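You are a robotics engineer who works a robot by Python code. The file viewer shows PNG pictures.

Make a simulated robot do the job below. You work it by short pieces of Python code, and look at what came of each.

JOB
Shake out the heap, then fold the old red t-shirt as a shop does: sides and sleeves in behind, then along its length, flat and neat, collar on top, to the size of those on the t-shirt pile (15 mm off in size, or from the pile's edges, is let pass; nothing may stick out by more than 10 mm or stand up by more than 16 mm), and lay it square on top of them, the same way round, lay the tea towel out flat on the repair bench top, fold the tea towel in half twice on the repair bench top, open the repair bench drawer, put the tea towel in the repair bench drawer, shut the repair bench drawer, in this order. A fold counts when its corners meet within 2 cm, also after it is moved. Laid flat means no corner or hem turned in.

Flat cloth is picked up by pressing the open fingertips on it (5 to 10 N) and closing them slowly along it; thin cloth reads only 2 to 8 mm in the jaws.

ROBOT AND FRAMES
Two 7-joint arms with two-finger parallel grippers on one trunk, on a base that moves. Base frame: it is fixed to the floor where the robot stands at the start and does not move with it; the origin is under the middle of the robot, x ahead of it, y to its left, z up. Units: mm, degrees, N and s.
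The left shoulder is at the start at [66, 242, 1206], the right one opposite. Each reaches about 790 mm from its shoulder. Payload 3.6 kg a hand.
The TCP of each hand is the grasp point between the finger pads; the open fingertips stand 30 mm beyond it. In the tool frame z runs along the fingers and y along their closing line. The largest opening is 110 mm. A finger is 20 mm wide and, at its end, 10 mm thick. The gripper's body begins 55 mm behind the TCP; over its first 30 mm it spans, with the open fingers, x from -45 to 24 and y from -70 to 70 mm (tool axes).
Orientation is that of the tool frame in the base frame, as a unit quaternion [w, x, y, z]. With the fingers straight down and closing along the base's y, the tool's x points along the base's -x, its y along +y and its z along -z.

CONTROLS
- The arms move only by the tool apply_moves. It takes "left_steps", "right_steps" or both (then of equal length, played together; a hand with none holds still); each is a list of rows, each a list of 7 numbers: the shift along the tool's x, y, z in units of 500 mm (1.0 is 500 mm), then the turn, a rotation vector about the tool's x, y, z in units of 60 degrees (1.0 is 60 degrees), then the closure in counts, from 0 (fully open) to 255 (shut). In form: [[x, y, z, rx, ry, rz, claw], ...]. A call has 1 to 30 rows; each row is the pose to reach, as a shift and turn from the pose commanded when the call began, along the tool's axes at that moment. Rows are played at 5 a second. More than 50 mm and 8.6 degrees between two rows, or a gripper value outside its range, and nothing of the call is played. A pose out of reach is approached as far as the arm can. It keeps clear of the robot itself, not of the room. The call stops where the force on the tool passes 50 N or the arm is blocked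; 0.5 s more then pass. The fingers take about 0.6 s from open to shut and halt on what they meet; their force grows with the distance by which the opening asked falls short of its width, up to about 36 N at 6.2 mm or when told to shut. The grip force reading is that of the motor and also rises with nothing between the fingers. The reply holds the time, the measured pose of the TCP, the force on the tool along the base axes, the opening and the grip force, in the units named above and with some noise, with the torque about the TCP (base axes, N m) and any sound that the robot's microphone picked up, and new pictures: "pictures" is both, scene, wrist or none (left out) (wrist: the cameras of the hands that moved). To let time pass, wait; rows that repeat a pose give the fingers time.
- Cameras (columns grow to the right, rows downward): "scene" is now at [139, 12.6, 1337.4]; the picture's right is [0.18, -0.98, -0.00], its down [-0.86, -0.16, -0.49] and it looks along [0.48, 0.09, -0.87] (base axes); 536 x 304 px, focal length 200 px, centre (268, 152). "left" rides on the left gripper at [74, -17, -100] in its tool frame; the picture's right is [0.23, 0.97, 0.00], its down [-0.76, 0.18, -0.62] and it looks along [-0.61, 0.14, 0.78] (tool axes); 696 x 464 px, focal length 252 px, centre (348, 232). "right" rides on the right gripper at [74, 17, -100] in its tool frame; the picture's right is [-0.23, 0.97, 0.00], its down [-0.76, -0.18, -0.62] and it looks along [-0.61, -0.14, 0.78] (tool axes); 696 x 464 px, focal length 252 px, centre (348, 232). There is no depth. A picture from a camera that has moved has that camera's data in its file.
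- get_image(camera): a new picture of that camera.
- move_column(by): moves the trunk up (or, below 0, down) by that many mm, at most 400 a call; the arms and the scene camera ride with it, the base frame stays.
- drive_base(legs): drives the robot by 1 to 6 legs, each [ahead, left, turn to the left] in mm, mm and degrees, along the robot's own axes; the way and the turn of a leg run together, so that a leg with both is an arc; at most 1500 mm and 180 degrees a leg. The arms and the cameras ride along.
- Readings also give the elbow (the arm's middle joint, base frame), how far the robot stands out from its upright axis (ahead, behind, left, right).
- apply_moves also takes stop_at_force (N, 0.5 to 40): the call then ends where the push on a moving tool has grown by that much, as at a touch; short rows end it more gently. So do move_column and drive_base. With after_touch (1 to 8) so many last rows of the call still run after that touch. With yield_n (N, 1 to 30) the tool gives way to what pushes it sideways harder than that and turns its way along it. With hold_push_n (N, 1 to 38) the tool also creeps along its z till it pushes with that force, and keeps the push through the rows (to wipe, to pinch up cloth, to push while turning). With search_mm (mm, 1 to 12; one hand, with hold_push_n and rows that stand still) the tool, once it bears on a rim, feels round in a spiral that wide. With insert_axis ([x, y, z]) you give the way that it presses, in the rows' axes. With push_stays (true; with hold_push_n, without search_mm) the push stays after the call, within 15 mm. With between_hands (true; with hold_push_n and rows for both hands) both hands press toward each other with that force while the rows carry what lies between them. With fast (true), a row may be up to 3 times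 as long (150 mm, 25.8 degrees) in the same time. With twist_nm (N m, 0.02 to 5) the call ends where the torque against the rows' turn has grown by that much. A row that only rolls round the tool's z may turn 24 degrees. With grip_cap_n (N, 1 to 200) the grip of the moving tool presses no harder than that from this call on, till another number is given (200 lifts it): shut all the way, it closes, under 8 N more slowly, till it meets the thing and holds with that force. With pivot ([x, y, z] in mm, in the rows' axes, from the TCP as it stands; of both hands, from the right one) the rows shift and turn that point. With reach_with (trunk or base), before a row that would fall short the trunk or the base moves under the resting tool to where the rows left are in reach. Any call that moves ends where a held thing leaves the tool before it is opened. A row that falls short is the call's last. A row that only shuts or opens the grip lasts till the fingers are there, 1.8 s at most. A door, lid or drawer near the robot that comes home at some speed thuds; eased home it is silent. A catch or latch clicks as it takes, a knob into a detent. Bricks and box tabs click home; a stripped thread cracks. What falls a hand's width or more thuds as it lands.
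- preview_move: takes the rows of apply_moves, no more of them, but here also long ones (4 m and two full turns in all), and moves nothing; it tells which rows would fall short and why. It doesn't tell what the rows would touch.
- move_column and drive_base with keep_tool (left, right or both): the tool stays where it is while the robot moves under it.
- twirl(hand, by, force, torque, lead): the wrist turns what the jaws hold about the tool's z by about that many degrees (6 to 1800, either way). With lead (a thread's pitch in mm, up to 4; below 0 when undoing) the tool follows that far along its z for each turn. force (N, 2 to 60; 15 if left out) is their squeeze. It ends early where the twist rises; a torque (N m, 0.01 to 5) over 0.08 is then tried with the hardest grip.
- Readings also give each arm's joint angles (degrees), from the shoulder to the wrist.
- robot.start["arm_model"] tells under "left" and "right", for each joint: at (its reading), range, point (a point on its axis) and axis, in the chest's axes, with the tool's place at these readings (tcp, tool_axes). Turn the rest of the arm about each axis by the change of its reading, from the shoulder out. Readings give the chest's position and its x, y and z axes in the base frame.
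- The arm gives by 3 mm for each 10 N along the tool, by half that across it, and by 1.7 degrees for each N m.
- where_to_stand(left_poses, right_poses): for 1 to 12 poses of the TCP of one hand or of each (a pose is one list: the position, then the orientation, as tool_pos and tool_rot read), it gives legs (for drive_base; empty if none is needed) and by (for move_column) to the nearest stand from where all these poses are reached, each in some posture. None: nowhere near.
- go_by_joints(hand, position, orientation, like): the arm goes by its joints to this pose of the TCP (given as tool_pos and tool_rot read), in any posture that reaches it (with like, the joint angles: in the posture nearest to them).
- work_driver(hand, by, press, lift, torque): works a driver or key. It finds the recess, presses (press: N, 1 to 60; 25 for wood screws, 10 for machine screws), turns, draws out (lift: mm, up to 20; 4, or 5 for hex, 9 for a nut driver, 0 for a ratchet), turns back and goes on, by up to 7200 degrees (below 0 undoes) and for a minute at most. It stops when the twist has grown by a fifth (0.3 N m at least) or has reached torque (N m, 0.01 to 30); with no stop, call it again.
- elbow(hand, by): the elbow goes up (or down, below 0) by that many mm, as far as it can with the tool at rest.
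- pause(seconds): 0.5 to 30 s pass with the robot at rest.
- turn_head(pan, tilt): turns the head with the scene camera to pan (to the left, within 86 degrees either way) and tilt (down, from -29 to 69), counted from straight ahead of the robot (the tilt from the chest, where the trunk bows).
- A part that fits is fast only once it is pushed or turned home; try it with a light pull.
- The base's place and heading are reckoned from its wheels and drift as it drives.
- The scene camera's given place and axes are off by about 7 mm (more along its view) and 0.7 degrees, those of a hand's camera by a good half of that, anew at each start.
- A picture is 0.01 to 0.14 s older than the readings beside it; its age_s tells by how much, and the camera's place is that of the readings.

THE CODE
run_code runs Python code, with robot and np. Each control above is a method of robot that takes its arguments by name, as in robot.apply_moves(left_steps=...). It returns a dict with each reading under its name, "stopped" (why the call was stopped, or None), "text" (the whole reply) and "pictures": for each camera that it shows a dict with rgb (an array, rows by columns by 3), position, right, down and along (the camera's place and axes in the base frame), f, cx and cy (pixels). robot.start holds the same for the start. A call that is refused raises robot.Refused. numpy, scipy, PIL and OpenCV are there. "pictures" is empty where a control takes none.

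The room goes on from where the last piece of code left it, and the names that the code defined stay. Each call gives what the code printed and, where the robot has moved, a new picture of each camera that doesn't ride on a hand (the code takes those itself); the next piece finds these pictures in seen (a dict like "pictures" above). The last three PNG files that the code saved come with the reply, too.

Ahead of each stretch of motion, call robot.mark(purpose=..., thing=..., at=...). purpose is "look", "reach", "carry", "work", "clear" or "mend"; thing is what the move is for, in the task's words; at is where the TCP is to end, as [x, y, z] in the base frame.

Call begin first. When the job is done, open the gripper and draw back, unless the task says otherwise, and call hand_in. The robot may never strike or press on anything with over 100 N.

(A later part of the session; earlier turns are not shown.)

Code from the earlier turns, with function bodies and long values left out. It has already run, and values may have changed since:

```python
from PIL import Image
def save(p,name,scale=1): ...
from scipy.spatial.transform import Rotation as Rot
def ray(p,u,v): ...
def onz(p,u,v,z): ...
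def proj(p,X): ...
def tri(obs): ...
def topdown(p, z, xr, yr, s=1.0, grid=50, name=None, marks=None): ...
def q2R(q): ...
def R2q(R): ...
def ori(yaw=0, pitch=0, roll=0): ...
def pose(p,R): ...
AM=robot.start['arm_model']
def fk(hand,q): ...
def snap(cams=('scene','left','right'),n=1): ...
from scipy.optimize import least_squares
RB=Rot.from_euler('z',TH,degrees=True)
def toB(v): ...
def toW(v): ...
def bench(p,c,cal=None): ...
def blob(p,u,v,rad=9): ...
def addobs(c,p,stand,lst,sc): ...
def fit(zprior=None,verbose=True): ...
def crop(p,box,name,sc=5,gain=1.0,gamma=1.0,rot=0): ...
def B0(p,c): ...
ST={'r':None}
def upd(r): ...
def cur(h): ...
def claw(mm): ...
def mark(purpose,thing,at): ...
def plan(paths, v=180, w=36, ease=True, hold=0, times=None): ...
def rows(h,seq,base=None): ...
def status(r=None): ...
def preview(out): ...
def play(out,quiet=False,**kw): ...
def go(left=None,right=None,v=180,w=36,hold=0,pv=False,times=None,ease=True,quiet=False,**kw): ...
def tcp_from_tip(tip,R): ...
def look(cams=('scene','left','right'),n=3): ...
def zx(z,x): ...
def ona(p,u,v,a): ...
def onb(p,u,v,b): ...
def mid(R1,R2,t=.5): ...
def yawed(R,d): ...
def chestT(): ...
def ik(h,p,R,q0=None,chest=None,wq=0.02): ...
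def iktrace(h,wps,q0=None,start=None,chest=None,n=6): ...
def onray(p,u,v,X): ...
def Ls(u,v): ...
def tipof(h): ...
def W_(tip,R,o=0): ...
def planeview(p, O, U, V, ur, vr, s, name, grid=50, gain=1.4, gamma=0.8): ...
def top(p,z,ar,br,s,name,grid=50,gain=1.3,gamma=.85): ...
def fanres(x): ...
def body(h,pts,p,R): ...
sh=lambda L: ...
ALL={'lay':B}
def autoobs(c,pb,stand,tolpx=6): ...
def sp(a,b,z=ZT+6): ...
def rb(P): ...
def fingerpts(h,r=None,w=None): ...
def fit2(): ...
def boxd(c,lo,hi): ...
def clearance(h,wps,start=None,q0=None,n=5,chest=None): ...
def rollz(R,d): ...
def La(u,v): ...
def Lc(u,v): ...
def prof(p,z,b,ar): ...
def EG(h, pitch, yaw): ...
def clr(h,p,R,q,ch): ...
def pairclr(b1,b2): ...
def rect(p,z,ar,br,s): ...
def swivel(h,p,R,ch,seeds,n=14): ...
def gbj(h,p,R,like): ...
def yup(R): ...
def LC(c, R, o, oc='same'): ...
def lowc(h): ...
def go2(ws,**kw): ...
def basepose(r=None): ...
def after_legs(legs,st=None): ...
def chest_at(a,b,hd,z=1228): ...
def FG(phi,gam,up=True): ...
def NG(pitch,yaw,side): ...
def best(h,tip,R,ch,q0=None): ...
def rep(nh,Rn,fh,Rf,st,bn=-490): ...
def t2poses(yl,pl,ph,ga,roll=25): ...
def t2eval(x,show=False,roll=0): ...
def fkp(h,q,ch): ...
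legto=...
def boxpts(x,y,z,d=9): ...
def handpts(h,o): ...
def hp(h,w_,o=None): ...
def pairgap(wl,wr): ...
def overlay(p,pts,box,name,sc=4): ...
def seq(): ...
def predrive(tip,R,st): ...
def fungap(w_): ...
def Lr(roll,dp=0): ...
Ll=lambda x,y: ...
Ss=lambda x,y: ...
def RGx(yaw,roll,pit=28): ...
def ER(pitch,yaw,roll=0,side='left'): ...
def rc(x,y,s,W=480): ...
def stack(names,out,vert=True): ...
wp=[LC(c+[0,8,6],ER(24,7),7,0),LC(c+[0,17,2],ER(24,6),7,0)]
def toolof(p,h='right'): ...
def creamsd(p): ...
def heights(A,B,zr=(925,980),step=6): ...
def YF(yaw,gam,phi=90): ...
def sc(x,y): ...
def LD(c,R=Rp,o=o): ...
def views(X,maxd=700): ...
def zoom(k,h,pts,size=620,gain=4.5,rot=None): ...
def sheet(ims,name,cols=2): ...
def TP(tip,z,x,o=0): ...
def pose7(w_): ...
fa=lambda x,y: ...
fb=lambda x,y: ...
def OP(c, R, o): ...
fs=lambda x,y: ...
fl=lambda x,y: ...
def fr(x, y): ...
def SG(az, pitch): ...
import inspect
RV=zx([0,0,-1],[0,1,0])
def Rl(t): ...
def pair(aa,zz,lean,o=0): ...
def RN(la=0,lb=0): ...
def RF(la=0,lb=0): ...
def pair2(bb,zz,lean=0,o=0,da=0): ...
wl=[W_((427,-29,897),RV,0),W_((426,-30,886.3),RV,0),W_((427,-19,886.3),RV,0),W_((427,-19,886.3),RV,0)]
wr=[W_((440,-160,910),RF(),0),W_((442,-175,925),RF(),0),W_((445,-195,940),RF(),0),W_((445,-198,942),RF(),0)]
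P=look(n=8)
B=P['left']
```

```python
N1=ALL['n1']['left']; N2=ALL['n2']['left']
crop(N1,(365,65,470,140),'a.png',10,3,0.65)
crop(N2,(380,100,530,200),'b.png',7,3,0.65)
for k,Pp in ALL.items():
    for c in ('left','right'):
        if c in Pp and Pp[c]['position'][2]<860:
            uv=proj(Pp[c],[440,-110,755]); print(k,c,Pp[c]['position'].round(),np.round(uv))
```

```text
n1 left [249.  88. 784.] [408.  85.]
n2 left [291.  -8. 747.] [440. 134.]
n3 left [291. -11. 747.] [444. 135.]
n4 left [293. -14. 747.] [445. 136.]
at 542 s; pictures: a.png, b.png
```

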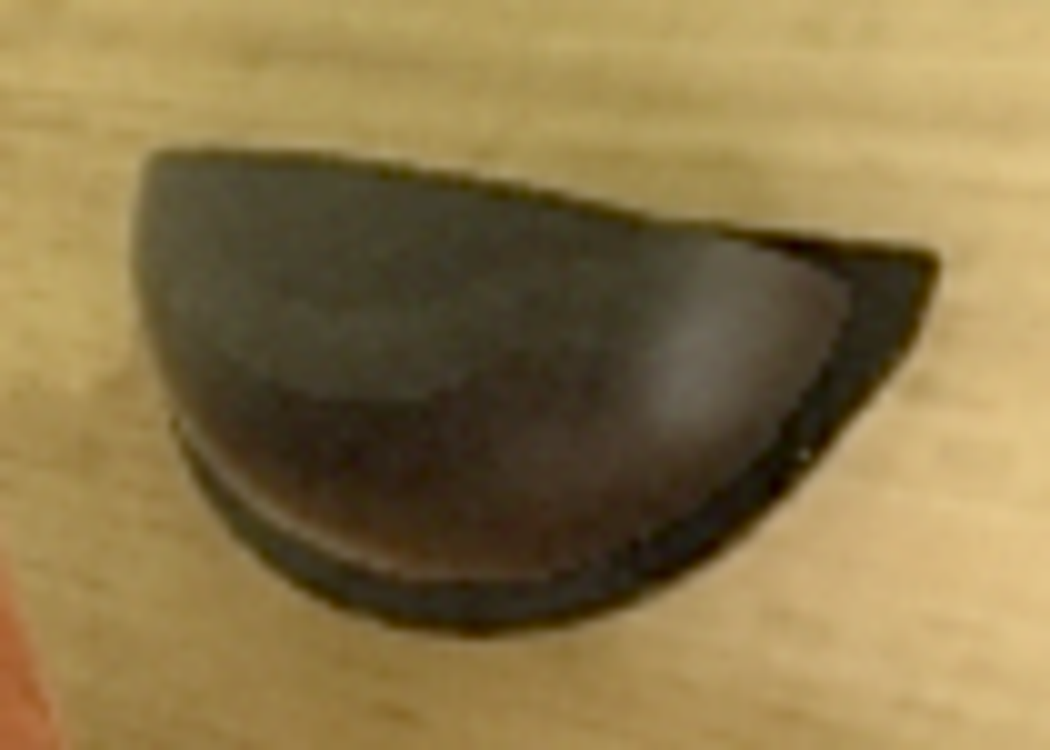

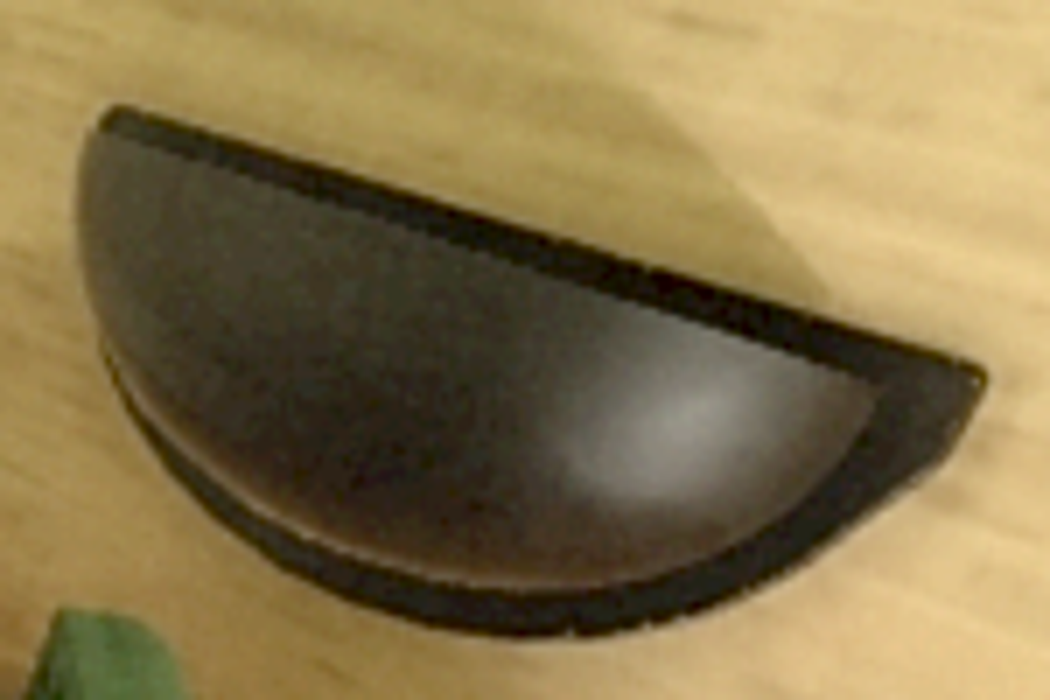

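```python
print(tri([(N1,365+940/10,65+250/10),(N2,380+988/7,100+372/7)]))
print(tri([(N1,365+850/10,65+288/10),(N2,380+882/7,100+390/7)]))
def cone_res(par,pic,uvs):
    a0,b0,z0,da,db,dz=par; out=[]
    for u,v in uvs:
        o,d=ray(pic,u,v); S_=np.array([da,db,dz]); oo=(o-[a0,b0,z0])/S_; dd=d/S_; dd/=np.linalg.norm(dd)
        out.append((np.linalg.norm(np.cross(oo,dd))-1)*30)
    return out
s1=[(365+x/10,65+y/10) for x,y in ((135,240),(150,340),(190,420),(250,495),(330,548))]
s2=[(380+x/7,100+y/7) for x,y in ((78,200),(88,280),(120,360),(180,440),(270,510),(380,560),(480,585))]
def res(p):
    a0,b0,z0,da,db,dz=p
    r_=cone_res(p,N1,s1)+cone_res(p,N2,s2)
    r_+=list(proj(N2,[a0,b0+db,z0])-np.array([380+882/7,100+390/7]))+list(proj(N1,[a0,b0+db,z0])-np.array([365+85,65+28.8]))
    for x,y in ((600,583),(700,550),(800,490)):
        X=ona(N2,380+x/7,100+y/7,a0); r_.append((np.hypot((X[1]-b0)/db,(X[2]-z0)/dz)-1)*30)
    for pic,(u,v) in ((N2,(380+400/7,100+228/7)),(N2,(380+650/7,100+315/7)),(N1,(365+30,65+15.2)),(N1,(365+55,65+19.5))):
        X=onz(pic,u,v,z0); r_.append((np.hypot((X[0]-a0)/da,(X[1]-b0)/db)-1)*1.5)
    return r_
s_=least_squares(res,[452,-111,756,25,42,30]); print(s_.x.round(1),np.round(s_.fun,1))
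def RH(el,lat=0):  # fingers up-forward by el, swung to the right by lat about the a axis; camera outboard
    R0=zx([np.cos(np.radians(el)),0,np.sin(np.radians(el))],[0,1,0]); return Rot.from_euler('x',lat,degrees=True)*R0
print(RH(50,30).as_matrix().round(2)); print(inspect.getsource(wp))
```

```text
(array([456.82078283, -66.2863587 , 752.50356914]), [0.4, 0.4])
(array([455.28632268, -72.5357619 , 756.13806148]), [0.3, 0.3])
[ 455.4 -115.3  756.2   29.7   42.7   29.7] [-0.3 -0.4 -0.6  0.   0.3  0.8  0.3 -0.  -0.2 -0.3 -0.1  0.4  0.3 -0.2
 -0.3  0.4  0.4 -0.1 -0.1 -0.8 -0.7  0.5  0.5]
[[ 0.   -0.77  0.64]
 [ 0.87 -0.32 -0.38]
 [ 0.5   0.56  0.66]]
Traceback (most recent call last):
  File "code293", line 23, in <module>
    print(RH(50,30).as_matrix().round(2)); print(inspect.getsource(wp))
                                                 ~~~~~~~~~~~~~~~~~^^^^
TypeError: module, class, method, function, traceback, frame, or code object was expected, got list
at 542 s; pictures: none, as the robot has not moved
```

```python
print(RB)
def wp(p,R):
    q=((RB if isinstance(RB,Rot) else Rot.from_matrix(RB))*R).as_quat(); return [float(x) for x in toW(p)]+[float(q[3]),float(q[0]),float(q[1]),float(q[2])]
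print(np.round(wp(*cur('left')),3),ST['r']['left_tool_pos'],ST['r']['left_tool_rot'])
print({k:np.round(v).tolist() if k!='tool_axes' else v for k,v in AM['left'].items() if k in('at','point','tcp')})
```

```text
Rotation.from_matrix(array([[ 0.99144486, -0.13052619,  0.        ],
                            [ 0.13052619,  0.99144486,  0.        ],
                            [ 0.        ,  0.        ,  1.        ]]))
[400.1   100.8   967.7     0.125   0.661   0.738  -0.046] [400.1, 100.8, 967.7] [0.125, 0.661, 0.738, -0.046]
{'at': [118.0, 24.0, -92.0, 86.0, 150.0, -121.0, 104.0], 'point': [[19.0, 174.0, 0.0], [19.0, 242.0, 0.0], [95.0, 280.0, 41.0], [281.0, 342.0, 140.0], [344.0, 275.0, 169.0], [428.0, 102.0, 206.0], [435.0, 102.0, 152.0]], 'tcp': [452.0, 102.0, 18.0]}
at 542 s; pictures: none, as the robot has not moved
```

```python
rg=np.array(AM['left']['range'])
def margin(q): return float(np.min(np.minimum(q-rg[:,0],rg[:,1]-q)))
seeds=[np.array(s_,float) for s_ in ([40,30,-70,90,130,-100,30],[20,20,-40,90,60,-100,0],[30,30,-60,100,0,100,0],[30,30,-60,100,-60,100,120],[30,30,-60,100,120,-100,-60],[10,20,-20,100,150,-60,-60],[30,30,-60,100,100,100,-100])]
resu=[]
for ba,bb,zt in ((-230,-200,1000),(-230,-280,1000),(-230,-200,1080),(-300,-200,1000),(-230,-280,1080)):
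    ch=chest_at(ba,bb,0,zt)
    for el,lat in ((50,0),(50,25),(50,45)):
        R=RH(el,lat); best=None
        for q in seeds:
            qs=[];ok_=True
            for aa in (435,270,95):
                q,e,pts=ik('left',tcp_from_tip((aa,-115,772),R),R,q,ch); qs.append((q,e,pts))
                if e>2: ok_=False;break
            if ok_:
                m=min(margin(x[0]) for x in qs)
                if best is None or m>best[0]: best=(m,qs)
        if best: print(ba,bb,zt,el,lat,'m',round(best[0]),best[1][0][0].round(),best[1][2][0].round(),'wrist',best[1][2][2][5].round(),'elb',best[1][2][2][3].round())
        else: print(ba,bb,zt,el,lat,'none')
```

```text
-230 -200 1000 50 0 m 14 [  43.   -9.  -21.   42.   -9.   87. -137.] [ -16.    3.  -33.  101.  -19.   89. -151.] wrist [ -46. -115.  603.] elb [-258.   44.  720.]
-230 -200 1000 50 25 m 17 [  75.   16. -114.   57.  -50. -109.   71.] [  58.   30. -130.  111.  -61. -139.   36.] wrist [-46. -44. 619.] elb [ 63. 178. 770.]
-230 -200 1000 50 45 m 7 [  84.   24. -123.   69.  -57.  -96.   52.] [  67.   37. -140.  120.  -67. -122.   12.] wrist [-46.   4. 653.] elb [ 78. 213. 809.]
-230 -280 1000 50 0 m 21 [  39.   -2.  -14.   52.  -10.   80. -126.] [ -22.    6.  -20.  107.  -19.   88. -138.] wrist [ -46. -115.  603.] elb [-283.  -13.  736.]
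-230 -280 1000 50 25 m 19 [  74.   26. -111.   60.  -54. -110.   77.] [  56.   46. -128.  113.  -68. -139.   46.] wrist [-46. -44. 619.] elb [ 26. 169. 801.]
-230 -280 1000 50 45 m 6 [  84.   34. -122.   69.  -63.  -98.   60.] [  68.   53. -141.  120.  -77. -121.   24.] wrist [-46.   4. 653.] elb [ 35. 200. 850.]
-230 -200 1080 50 0 none
-230 -200 1080 50 25 none
-230 -200 1080 50 45 m 5 [  69.    7. -132.   30.  -47. -105.   74.] [  61.   27. -142.  100.  -51. -138.   33.] wrist [-46.   4. 653.] elb [ 67. 170. 861.]
-300 -200 1000 50 0 none
-300 -200 1000 50 25 none
-300 -200 1000 50 45 m 16 [  56.    9.  -40.   41.   -9.   65. -139.] [  -7.   27.  -30.  116.   -7.   48. -156.] wrist [-46.   4. 653.] elb [-271.  172.  725.]
-230 -280 1080 50 0 none
-230 -280 1080 50 25 none
-230 -280 1080 50 45 m 3 [  68.   15. -131.   30.  -48. -110.   83.] [  61.   40. -144.  100.  -55. -142.   43.] wrist [-46.   4. 653.] elb [ 45. 148. 887.]
at 542 s; pictures: none, as the robot has not moved
```

```python
for ba,bb,zt in ((-260,-180,960),(-290,-180,940),(-290,-230,940),(-290,-180,900),(-260,-230,980),(-320,-200,920)):
    ch=chest_at(ba,bb,0,zt)
    if zt<1030:
        off=104+(1030-zt)*0.31; pit=17.2+(1030-zt)*0.054
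        ch=(np.array([ba+off,bb,zt]),Rot.from_euler('y',pit,degrees=True).as_matrix())
    for el,lat in ((50,15),(50,25),(58,25)):
        R=RH(el,lat); q=np.array([75,16,-114,57,-50,-109,71.]); o_=[]
        for aa in (435,350,270,180,95):
            q,e,pts=ik('left',tcp_from_tip((aa,-115,772),R),R,q,ch); o_.append((q,e,pts))
        print(ba,bb,zt,el,lat,'err',round(max(x[1] for x in o_),1),'m',round(min(margin(x[0]) for x in o_)),o_[0][0].round(),o_[-1][0].round(),'elb',o_[-1][2][3].round())
print(ST['r']['stands out'])
```

```text
-260 -180 960 50 15 err 0.0 m 22 [  79.   13. -107.   59.  -47. -110.   72.] [  62.   25. -125.  114.  -59. -141.   37.] elb [ 64. 172. 721.]
-260 -180 960 50 25 err 0.0 m 16 [  84.   17. -114.   64.  -48. -105.   64.] [  68.   27. -131.  119.  -60. -136.   27.] elb [ 79. 186. 742.]
-260 -180 960 58 25 err 0.0 m 14 [  81.   13. -113.   51.  -53. -111.   75.] [  71.   27. -133.  114.  -63. -136.   30.] elb [ 91. 185. 753.]
-290 -180 940 50 15 err 0.0 m 23 [  83.   12. -107.   56.  -47. -106.   72.] [  68.   26. -124.  117.  -57. -138.   35.] elb [ 56. 177. 717.]
-290 -180 940 50 25 err 0.0 m 17 [  88.   16. -114.   62.  -48. -102.   64.] [  73.   29. -130.  122.  -58. -132.   26.] elb [ 69. 193. 740.]
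-290 -180 940 58 25 err 0.0 m 15 [  85.   11. -113.   47.  -53. -107.   76.] [  76.   28. -132.  117.  -62. -133.   30.] elb [ 80. 191. 751.]
-290 -230 940 50 15 err 0.0 m 22 [  84.   19. -108.   61.  -48. -107.   75.] [  68.   36. -125.  121.  -61. -138.   41.] elb [ 39. 175. 735.]
-290 -230 940 50 25 err 0.0 m 15 [  88.   23. -114.   65.  -50. -103.   68.] [  74.   39. -132.  124.  -62. -132.   31.] elb [ 50. 191. 759.]
-290 -230 940 58 25 err 0.0 m 14 [  85.   18. -113.   51.  -54. -109.   80.] [  77.   38. -133.  119.  -66. -134.   36.] elb [ 60. 188. 768.]
-290 -180 900 50 15 err 0.0 m 18 [  90.   17. -107.   70.  -45. -105.   64.] [  74.   26. -126.  126.  -58. -137.   27.] elb [ 83. 175. 690.]
-290 -180 900 50 25 err 0.0 m 13 [  95.   21. -114.   74.  -46. -100.   57.] [  79.   29. -132.  131.  -58. -132.   17.] elb [ 94. 192. 713.]
-290 -180 900 58 25 err 0.0 m 14 [  93.   18. -113.   64.  -52. -105.   67.] [  83.   29. -133.  126.  -63. -131.   21.] elb [103. 194. 727.]
-260 -230 980 50 15 err 0.0 m 22 [  76.   17. -107.   55.  -49. -111.   79.] [  59.   34. -124.  113.  -61. -142.   47.] elb [ 36. 167. 752.]
-260 -230 980 50 25 err 0.0 m 16 [  81.   21. -114.   60.  -51. -107.   72.] [  65.   37. -131.  116.  -63. -137.   37.] elb [ 50. 181. 774.]
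-260 -230 980 58 25 err 0.0 m 15 [  78.   15. -112.   44.  -54. -114.   84.] [  68.   36. -132.  111.  -65. -139.   41.] elb [ 62. 177. 781.]
-320 -200 920 50 15 err 0.0 m 22 [  87.   13. -107.   54.  -47. -103.   74.] [  73.   31. -123.  122.  -56. -135.   36.] elb [ 40. 182. 720.]
-320 -200 920 50 25 err 0.0 m 18 [  92.   17. -114.   59.  -49.  -99.   67.] [  79.   34. -129.  125.  -58. -129.   27.] elb [ 50. 198. 745.]
-320 -200 920 58 25 err 0.0 m 16 [  88.   12. -113.   44.  -53. -105.   80.] [  82.   34. -131.  120.  -61. -131.   32.] elb [ 59. 196. 756.]
[470.0, 310.0, 490.0, 500.0]
at 542 s; pictures: none, as the robot has not moved
```

```python
cands=[]
G=np.array([[a_,b_,0] for a_ in range(-800,-299,100) for b_ in range(-600,201,100)],float)
for k,Pp in ALL.items():
    for c in ('left','right'):
        if c not in Pp: continue
        p=Pp[c]; n_=0
        for X in G:
            if np.dot(X-p['position'],p['along'])>50:
                u,v=proj(p,X)
                if 0<u<696 and 0<v<(240 if c=='left' else 260): n_+=1
        if n_>10: cands.append((n_,k,c,p['position'].round()))
cands.sort(key=lambda t:-t[0]); print(cands[:12])
ims=[Image.fromarray(ALL[k][c]['rgb']) for _,k,c,_p in cands[:4]]
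if ims: sheet(ims,'a.png')
crop(P['left'],(0,0,696,464),'l.png',1.3,1.5,0.8); crop(P['right'],(0,0,696,464),'r.png',1.3,1.5,0.8)
```

```text
[(49, 'fold1a', 'right', array([ 681., -105., 1028.])), (45, 'fold1a', 'left', array([ 648.,  145., 1037.])), (44, 'n7', 'right', array([ 509., -476., 1105.])), (44, 'n8', 'right', array([ 509., -476., 1105.])), (44, 'flat2', 'right', array([ 625.,  -83., 1057.])), (30, 'n5', 'left', array([ 548.,  -82., 1060.])), (30, 'n6', 'left', array([ 532.,  -83., 1057.])), (28, 'fold2c', 'right', array([ 519., -218., 1070.])), (27, 'g5', 'right', array([ 633., -430., 1144.])), (26, 'flat2', 'left', array([ 591.,  166., 1063.])), (26, 'fold1', 'right', array([ 657.,  -60., 1062.])), (19, 'h1', 'right', array([ 386., -469., 1079.]))]
at 542 s; pictures: a.png, l.png, r.png
```

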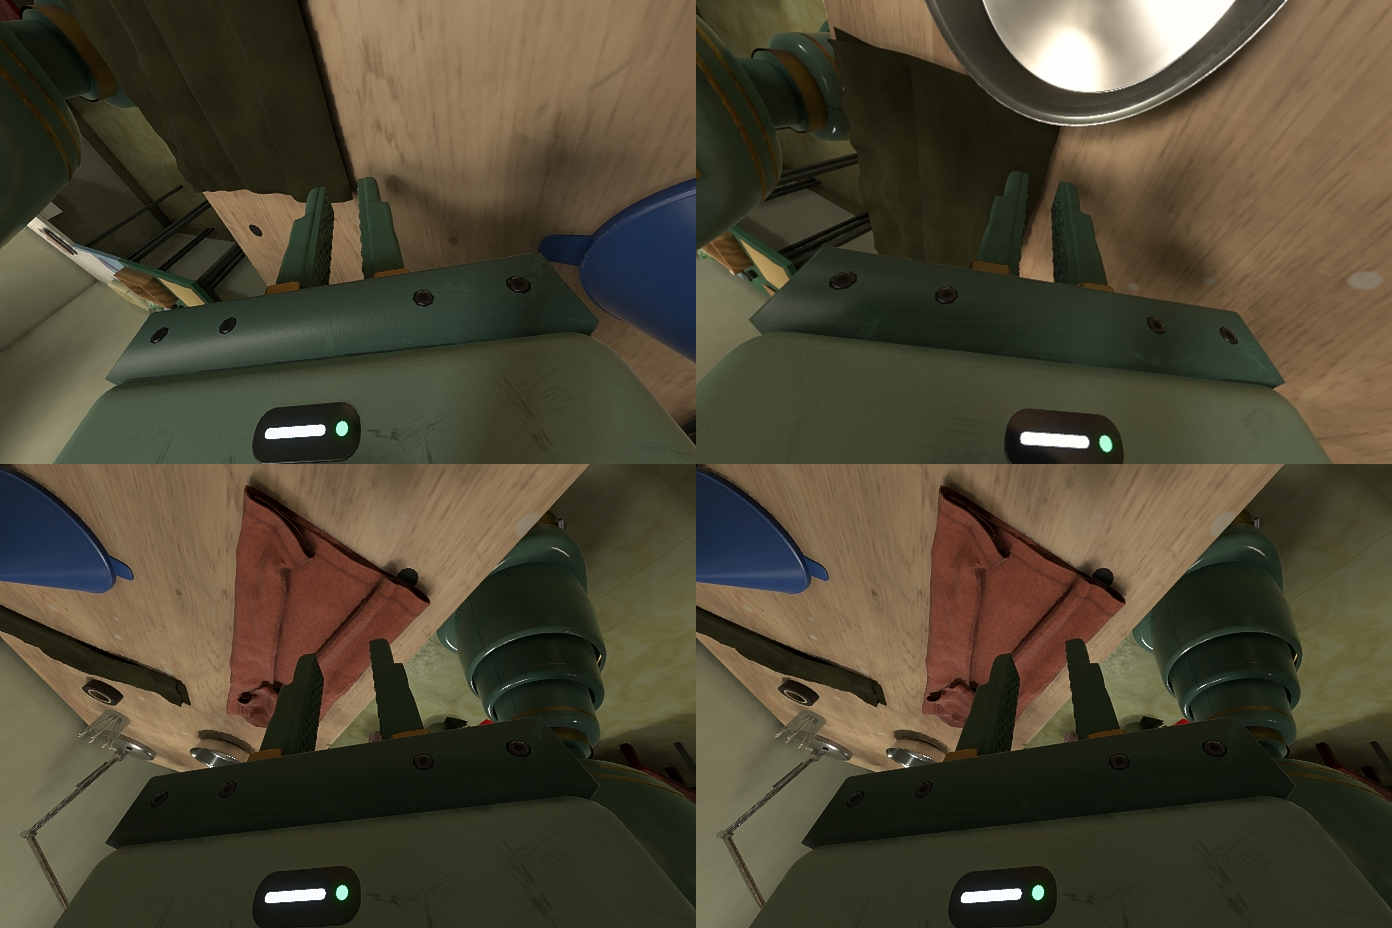

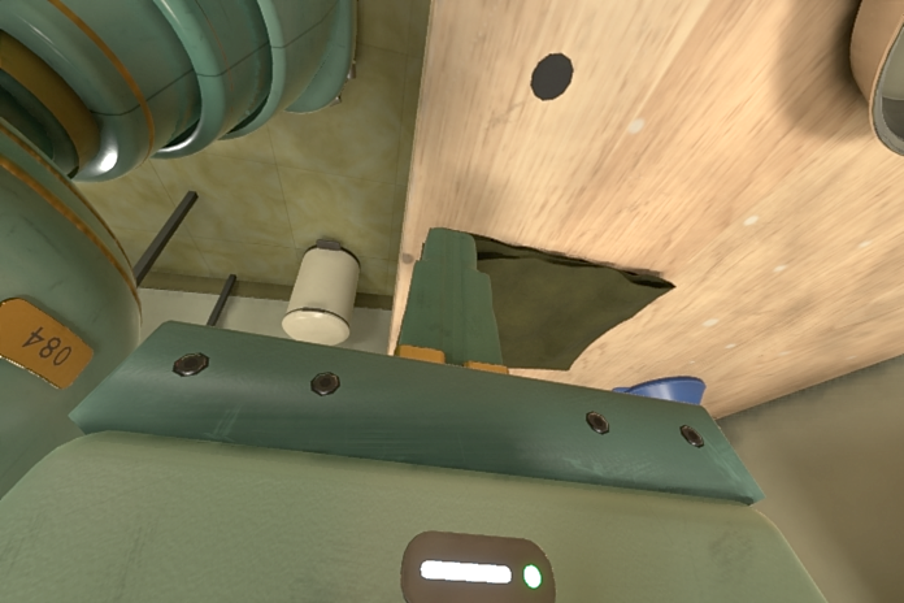

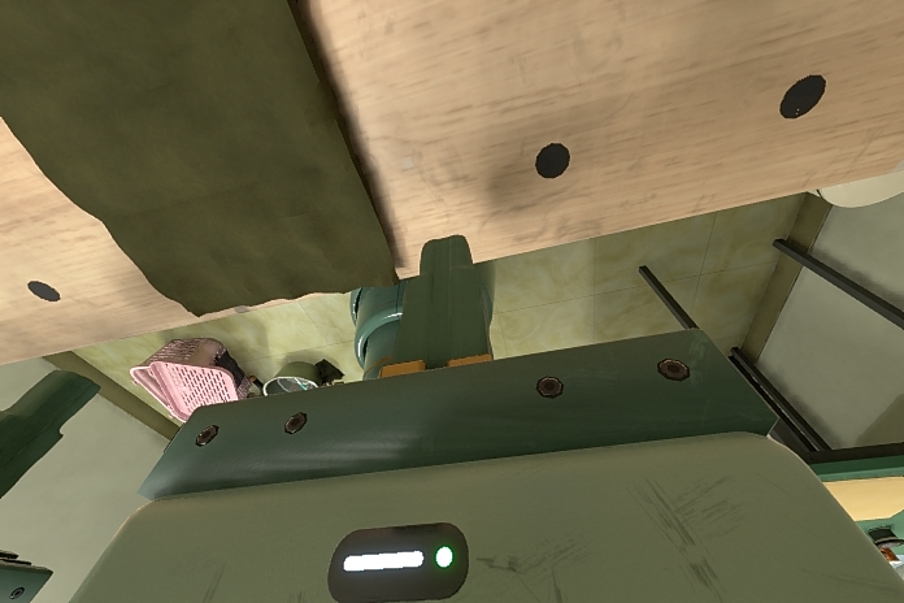

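```python
top(P['right'],0,(-1400,300),(-1400,1400),0.42,'r.png',200,2.2,0.8)
top(P['left'],0,(-900,400),(-1400,400),0.55,'l.png',200,2.2,0.8)
for nm,c,(u,v) in (('leg1','right',(643/1.3,267/1.3)),('leg2','right',(776/1.3,243/1.3)),('leg3','right',(733/1.3,349/1.3)),('leg1','left',(194/1.3,193/1.3)),('leg2','left',(233/1.3,275/1.3)),('blk','right',(330/1.3,362/1.3)),('pot','right',(295/1.3,362/1.3)),('bask','right',(215/1.3,340/1.3))):
    print(nm,c,onz(P[c],u,v,0).round())
crop(ALL['n7']['right'],(380,200,696,464),'a.png',3.5,3,0.8)
```

```text
leg1 right [-306. -763.    0.]
leg2 right [ -309. -1218.     0.]
leg3 right [ -878. -1222.     0.]
leg1 left [-325. -750.    0.]
leg2 left [ -326. -1204.     0.]
blk right [-533.  662.    0.]
pot right [-494.  830.    0.]
bask right [-271. 1112.    0.]
at 542 s; pictures: r.png, l.png, a.png
```

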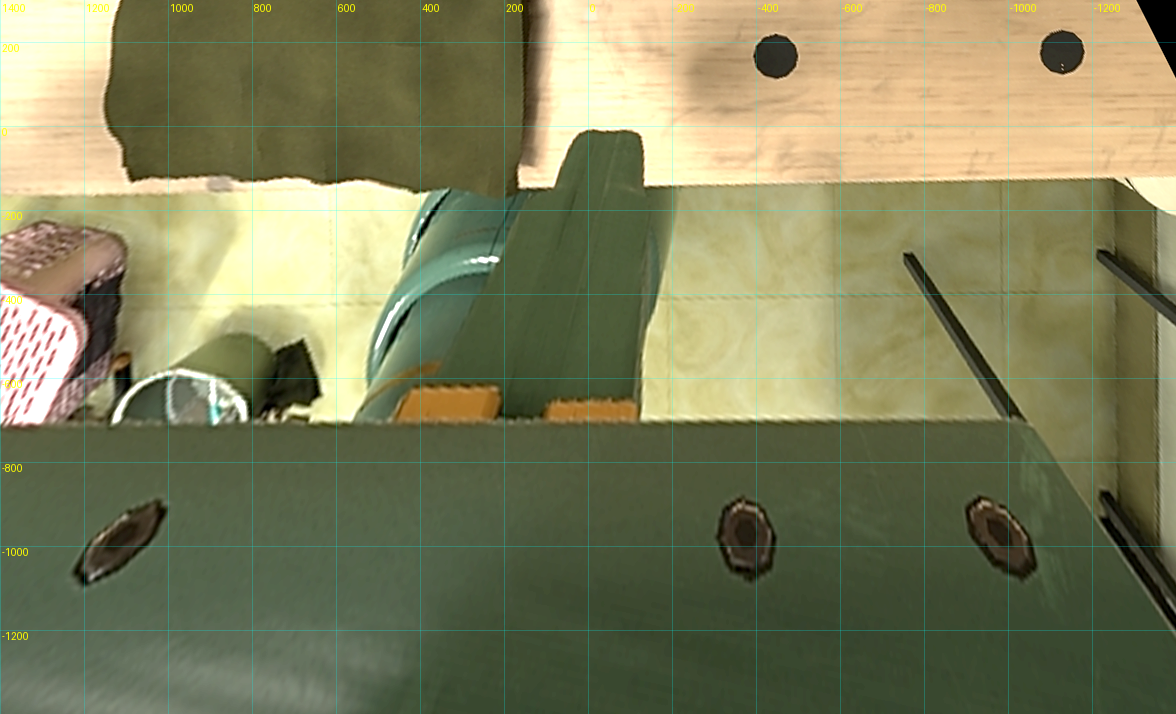

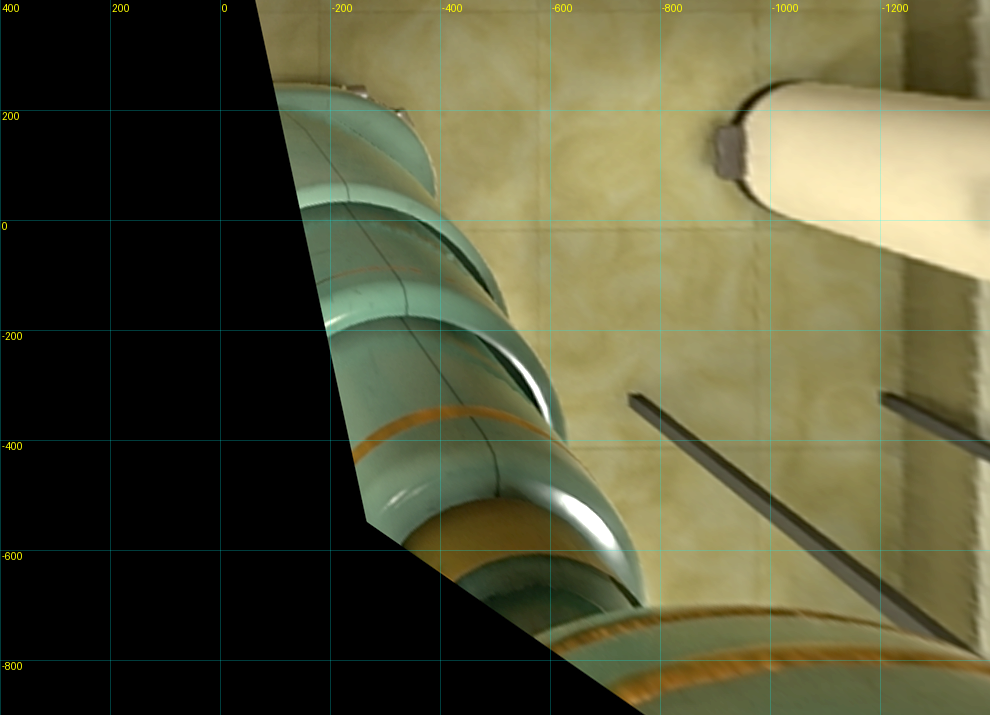

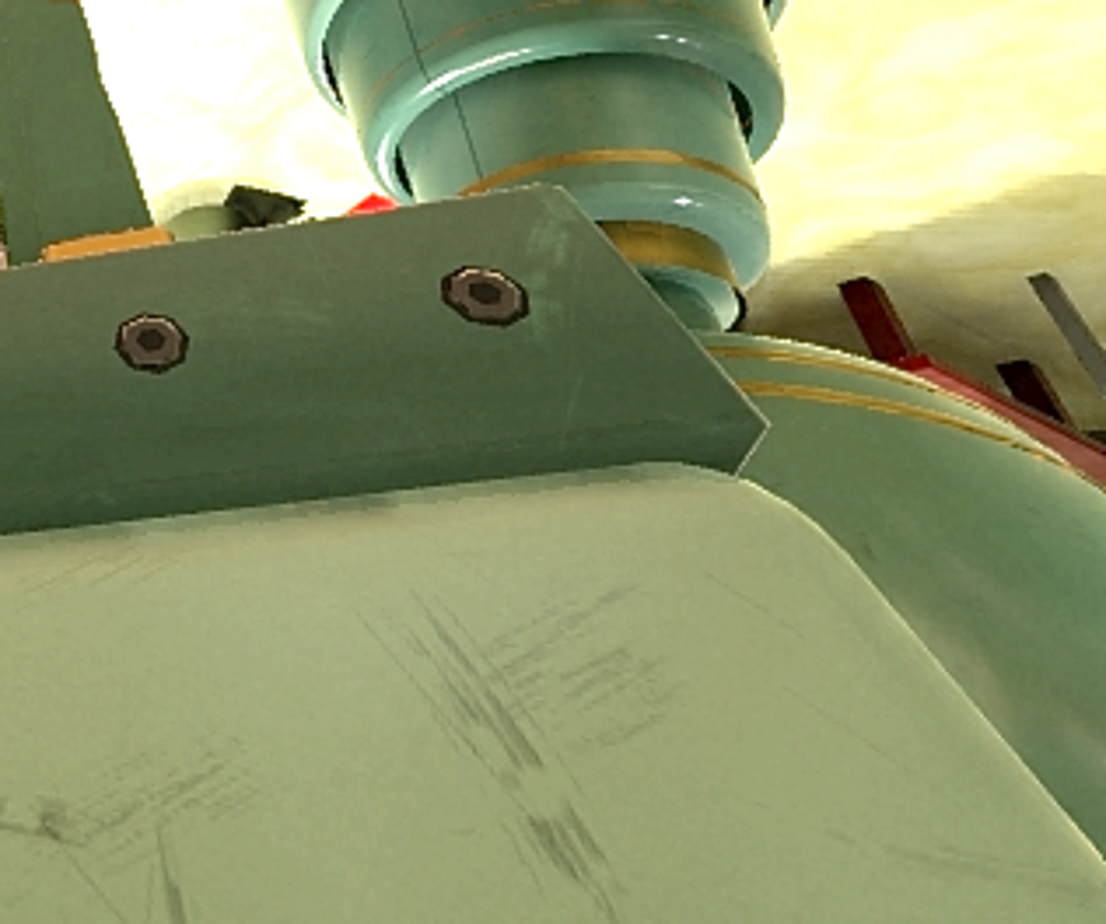

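```python
p=ALL['n7']['right']
for nm,(x,y) in (('chair1',(855,283)),('chair2',(1012,367)),('tableleg',(1038,276)),('red',(378,198)),('blk',(265,190))):
    print(nm,onz(p,380+x/3.5,200+y/3.5,0).round())
top(p,0,(-1600,300),(-1200,1000),0.5,'a.png',200,2.6,0.8)
top(ALL['fold1']['right'],0,(-1600,300),(-1200,1000),0.5,'b.png',200,2.6,0.8)
top(ALL['g5']['right'],0,(-1600,300),(-1200,1000),0.5,'c.png',200,2.6,0.8)
```

```text
chair1 [-1490.   228.     0.]
chair2 [-1926.   225.     0.]
tableleg [-1621.    51.     0.]
red [-738.  560.    0.]
blk [-572.  676.    0.]
at 542 s; pictures: a.png, b.png, c.png
```

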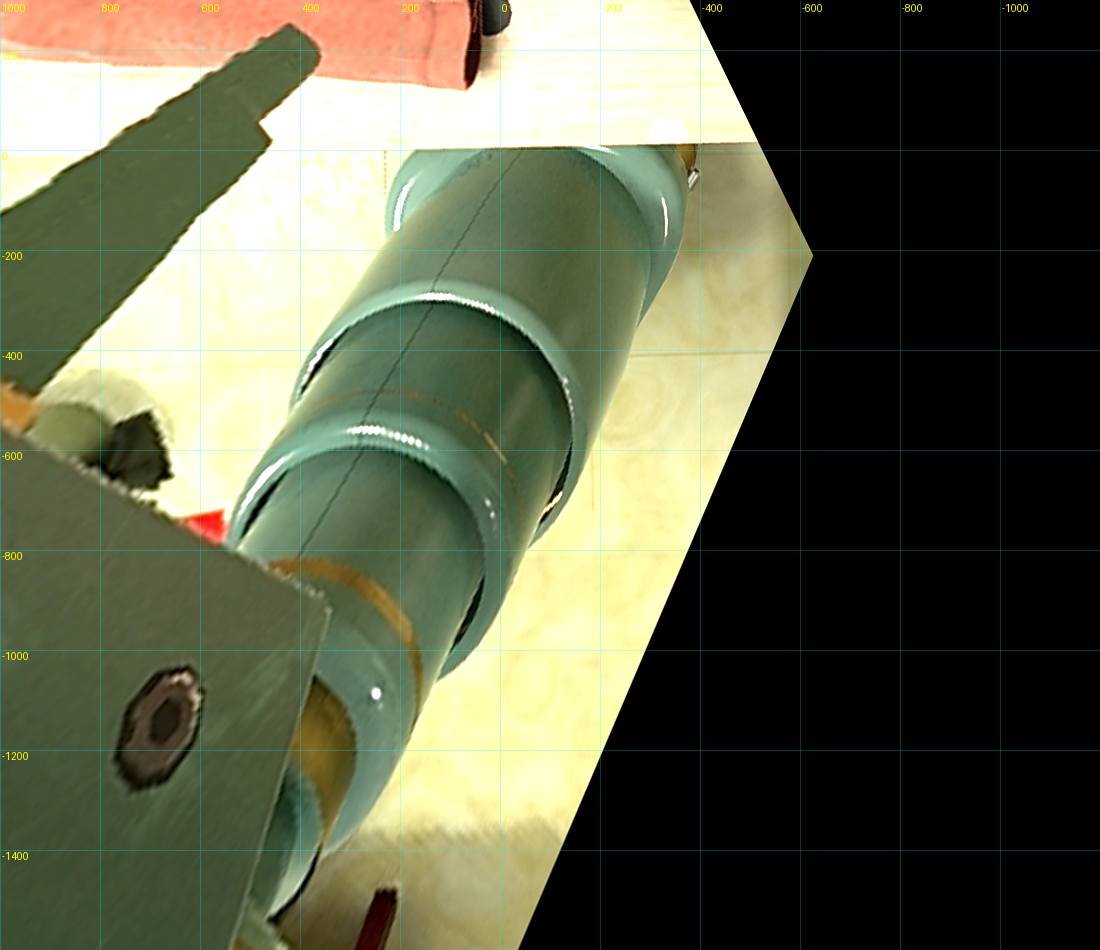

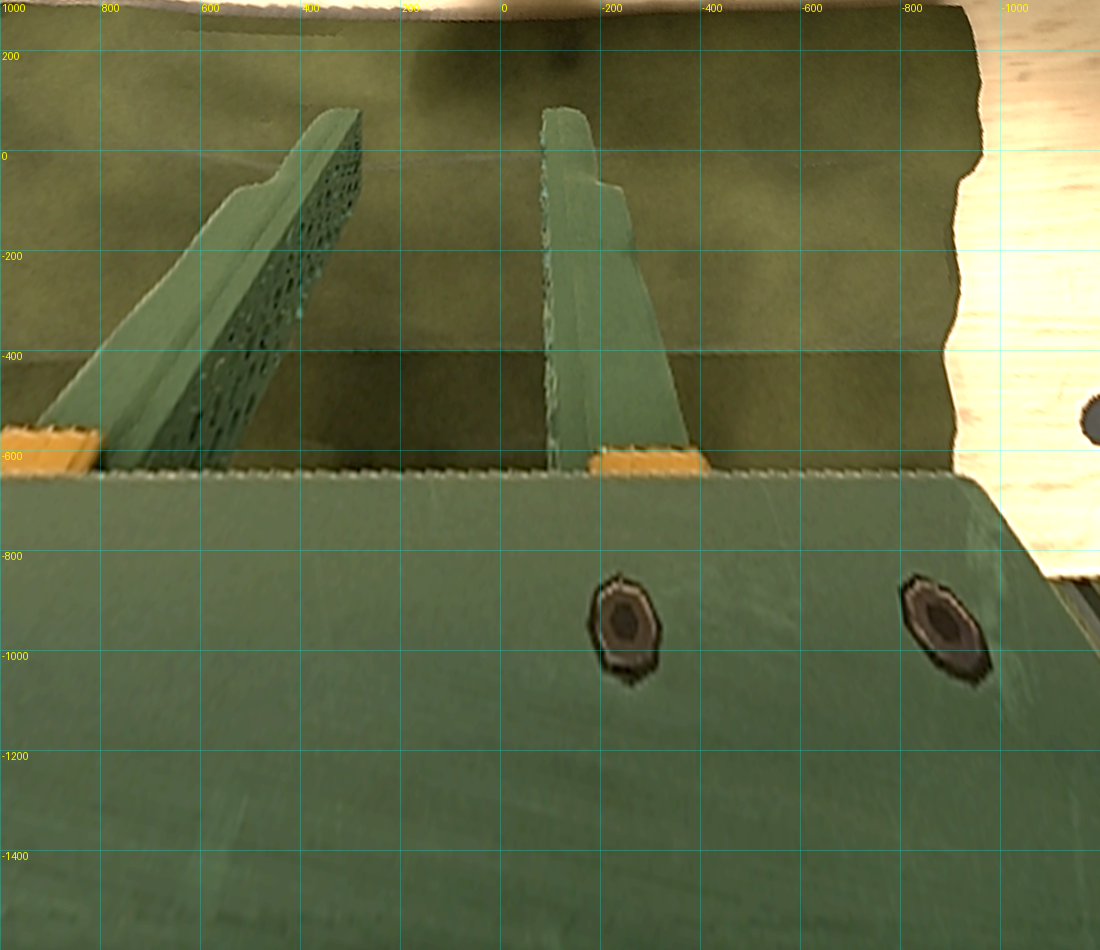

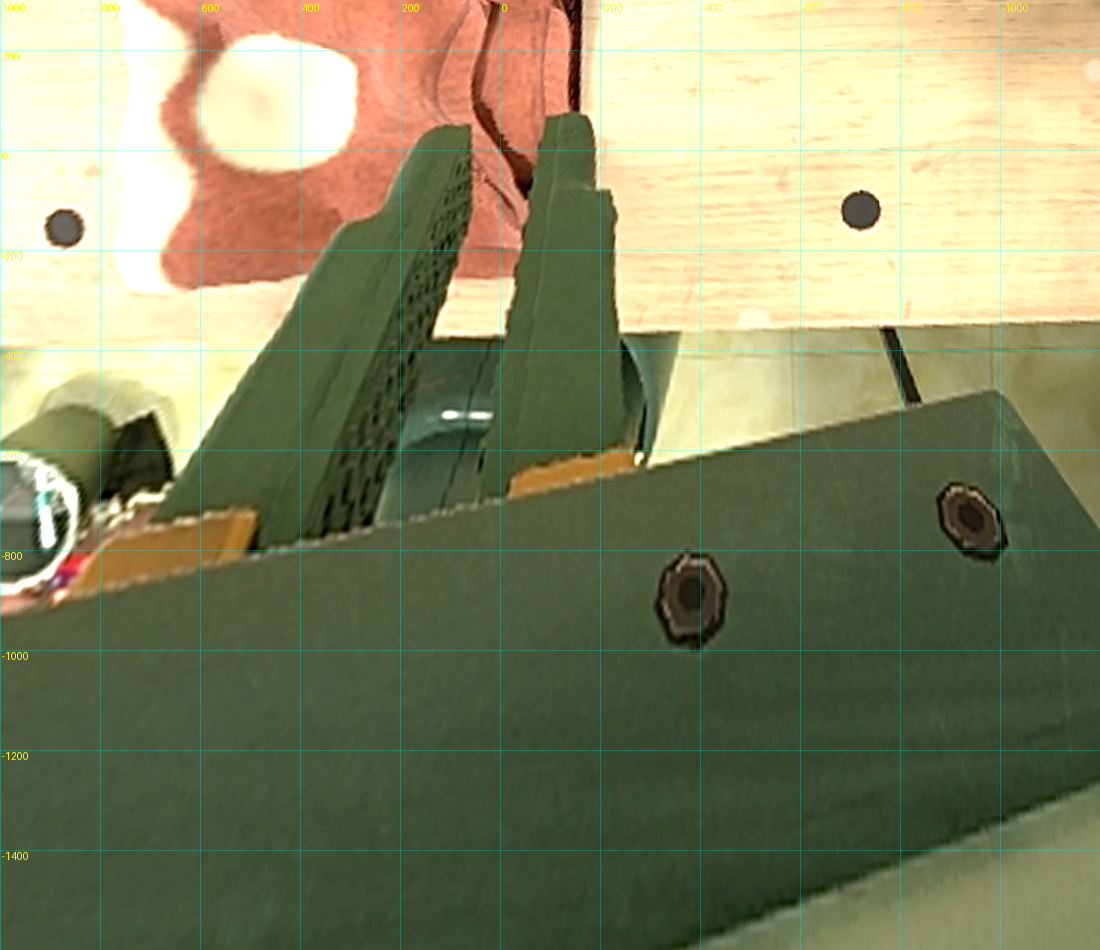

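```python
def PG(h,pitch,gam=12):
    s_=1 if h=='left' else -1; g=np.radians(gam); Ry=Rot.from_euler('y',pitch,degrees=True)
    return zx(Ry.apply([np.cos(g),-s_*np.sin(g),0]),Ry.apply([np.sin(g),s_*np.cos(g),0]))
def chest2(ba,bb,zt):
    if zt>=1030: return chest_at(ba,bb,0,zt)
    return np.array([ba+104+(1030-zt)*0.31,bb,zt]),Rot.from_euler('y',17.2+(1030-zt)*0.054,degrees=True).as_matrix()
for bb in (-120,-170):
    ch=chest2(-190,bb,1000); R=RH(52,18); q=np.array([75,16,-114,57,-50,-109,71.])
    for aa in (435,330,230):
        q,e,pts=ik('left',tcp_from_tip((aa,-115,772),R),R,q,ch); print('hook',bb,aa,q.round(),round(e,1),pts[3].round(),pts[5].round())
    for ba,zt in ((-280,1060),(-280,1140)):
        ch=chest2(ba,bb,zt)
        for h,b_,q in (('left',-28,[100,20,-90,70,110,-70,30]),('right',-132,[100,20,-90,70,-110,70,120])):
            q=np.array(q,float)
            for tip,pit in (((420,b_,850),25),((392,b_,884),25),((350,b_,930),70),((180,b_,745),90)):
                R=PG(h,pit); q,e,pts=ik(h,tcp_from_tip(tip,R),R,q,ch); print('  ',ba,zt,h,tip,pit,q.round(),round(e,1),pts[3].round())
```

```text
hook -120 435 [  71.    6. -109.   56.  -49. -116.   68.] 0.0 [182. 127. 793.] [300. -61. 607.]
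hook -120 330 [  67.   14. -113.   80.  -50. -125.   55.] 0.0 [165. 170. 779.] [195. -61. 607.]
hook -120 230 [  62.   16. -118.   93.  -53. -134.   45.] 0.0 [140. 181. 759.] [ 95. -61. 607.]
   -280 1060 left (420, -28, 850) 25 [ 96.  34. -99. 103.  28. -65.  21.] 0.0 [ 104.  272. 1007.]
   -280 1060 left (392, -28, 884) 25 [100.  37. -98. 111.  34. -72.  22.] 0.0 [  99.  286. 1023.]
   -280 1060 left (350, -28, 930) 70 [111.  30. -84.  91. 112. -94.  -2.] 0.0 [ 116.  254. 1086.]
   -280 1060 left (180, -28, 745) 90 [ 94.  38. -94. 115. 104. -85.  12.] 0.0 [  92.  291. 1000.]
   -280 1060 right (420, -132, 850) 25 [ 113.   16. -114.   92. -164.   61.  172.] 29.3 [ 140. -422. 1081.]
   -280 1060 right (392, -132, 884) 25 [ 118.   18. -114.  101. -164.   68.  172.] 27.3 [ 134. -434. 1108.]
   -280 1060 right (350, -132, 930) 70 [ 118.   18.  -94.   84. -117.   86.  131.] 0.0 [ 133. -429. 1119.]
   -280 1060 right (180, -132, 745) 90 [  99.   23. -100.  107. -122.   81.  152.] 0.0 [ 129. -458. 1014.]
   -280 1140 left (420, -28, 850) 25 [  86.   28. -105.   88.   15.  -55.   28.] 0.0 [  85.  245. 1054.]
   -280 1140 left (392, -28, 884) 25 [  89.   32. -104.   99.   20.  -63.   27.] 0.0 [  80.  265. 1070.]
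   -280 1140 left (350, -28, 930) 70 [ 98.  28. -86.  86. 101. -85.  -9.] 0.0 [  97.  245. 1123.]
   -280 1140 left (180, -28, 745) 90 [ 80.  34. -96. 102.  95. -77.   2.] 0.0 [  64.  272. 1036.]
   -280 1140 right (420, -132, 850) 25 [  98.   11. -115.   76. -164.   51.  172.] 38.2 [ 118. -398. 1105.]
   -280 1140 right (392, -132, 884) 25 [ 103.   15. -115.   88. -164.   59.  172.] 39.1 [ 118. -414. 1136.]
   -280 1140 right (350, -132, 930) 70 [ 106.   16.  -98.   78. -119.   76.  132.] 0.0 [ 116. -418. 1156.]
   -280 1140 right (180, -132, 745) 90 [  87.   20. -104.   95. -123.   72.  148.] 0.0 [ 100. -440. 1053.]
hook -170 435 [  71.   14. -109.   62.  -50. -117.   70.] 0.0 [181. 121. 798.] [300. -61. 607.]
hook -170 330 [  67.   22. -113.   85.  -51. -126.   57.] 0.0 [159. 162. 787.] [195. -61. 607.]
hook -170 230 [  62.   24. -119.   98.  -55. -135.   48.] 0.0 [134. 175. 769.] [ 95. -61. 607.]
   -280 1060 left (420, -28, 850) 25 [ 94.  42. -96. 105.  26. -59.  15.] 0.0 [  78.  260. 1001.]
   -280 1060 left (392, -28, 884) 25 [ 97.  46. -95. 114.  32. -66.  16.] 0.0 [  70.  274. 1018.]
   -280 1060 left (350, -28, 930) 70 [112.  38. -85.  94. 113. -93.  -7.] 0.0 [  96.  240. 1086.]
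   -280 1060 left (180, -28, 745) 90 [ 94.  47. -95. 117. 105. -84.   5.] 0.0 [  64.  279. 1007.]
   -280 1060 right (420, -132, 850) 25 [ 111.    7. -114.   85. -164.   65.  172.] 26.5 [ 146. -424. 1075.]
   -280 1060 right (392, -132, 884) 25 [ 117.    9. -113.   94. -164.   71.  172.] 24.8 [ 142. -435. 1103.]
   -280 1060 right (350, -132, 930) 70 [ 116.    9.  -91.   77. -119.   88.  131.] 0.0 [ 141. -433. 1113.]
   -280 1060 right (180, -132, 745) 90 [  96.   14.  -97.  101. -124.   84.  153.] 0.0 [ 138. -461. 1002.]
   -280 1140 left (420, -28, 850) 25 [  83.   36. -100.   91.   12.  -49.   22.] 0.0 [  63.  232. 1048.]
   -280 1140 left (392, -28, 884) 25 [  86.   41. -100.  102.   17.  -57.   22.] 0.0 [  54.  253. 1065.]
   -280 1140 left (350, -28, 930) 70 [ 98.  36. -86.  89. 103. -84. -14.] 0.0 [  79.  229. 1122.]
   -280 1140 left (180, -28, 745) 90 [ 80.  42. -95. 104.  96. -76.  -5.] 0.0 [  42.  259. 1042.]
   -280 1140 right (420, -132, 850) 25 [  96.    2. -115.   69. -164.   54.  172.] 34.6 [ 119. -399. 1098.]
   -280 1140 right (392, -132, 884) 25 [ 102.    6. -115.   81. -164.   62.  172.] 36.0 [ 122. -415. 1130.]
   -280 1140 right (350, -132, 930) 70 [ 104.    7.  -95.   71. -121.   79.  132.] 0.0 [ 122. -422. 1149.]
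   -280 1140 right (180, -132, 745) 90 [  85.   11. -101.   88. -125.   75.  149.] 0.0 [ 105. -445. 1042.]
at 542 s; pictures: none, as the robot has not moved
```

```python
mark('reach','repair bench drawer',[400,-115,700])
r=upd(robot.drive_base(legs=legto(-150,-120,0))); print(r['stopped'],basepose())
r=upd(robot.move_column(by=-240,keep_tool='right')); status(); print(tipof('left'),tipof('right'))
P=look(n=4); ALL['d0']=P
crop(P['scene'],(0,0,536,304),'s.png',2.4,1.6,0.8)
crop(P['left'],(0,0,696,464),'l.png',1.4,2,0.8)
```

```text
None (np.float64(-153.83833795038376), np.float64(-124.283328635274), 0.40000000000000036)
left [184.7 -29.5 703.5] z [-0.01 -0.24 -0.97] x [-0.01  0.97 -0.24] F [-0.6  0.6 -0.2] w 0.0 g 27.4 elb [220. 305. 893.] q [ 88.  42. -95. 144.  89. -93.  41.]
right [ 216.9 -274.9  972.1] z [ 0.01 -0.   -1.  ] x [1.   0.01 0.01] F [-0.5  0.4 -0.4] w 0.0 g 28.0 elb [ 207. -561. 1114.] q [140.  44. -81. 133. -95. 119.  52.]
stopped: None clock 547.8 chest [ -26. -124. 1000.] []
[184.45588685 -36.78766756 674.40880726] [ 217.05878155 -274.87062047  942.10054051]
at 548 s; pictures: scene, s.png, l.png
```

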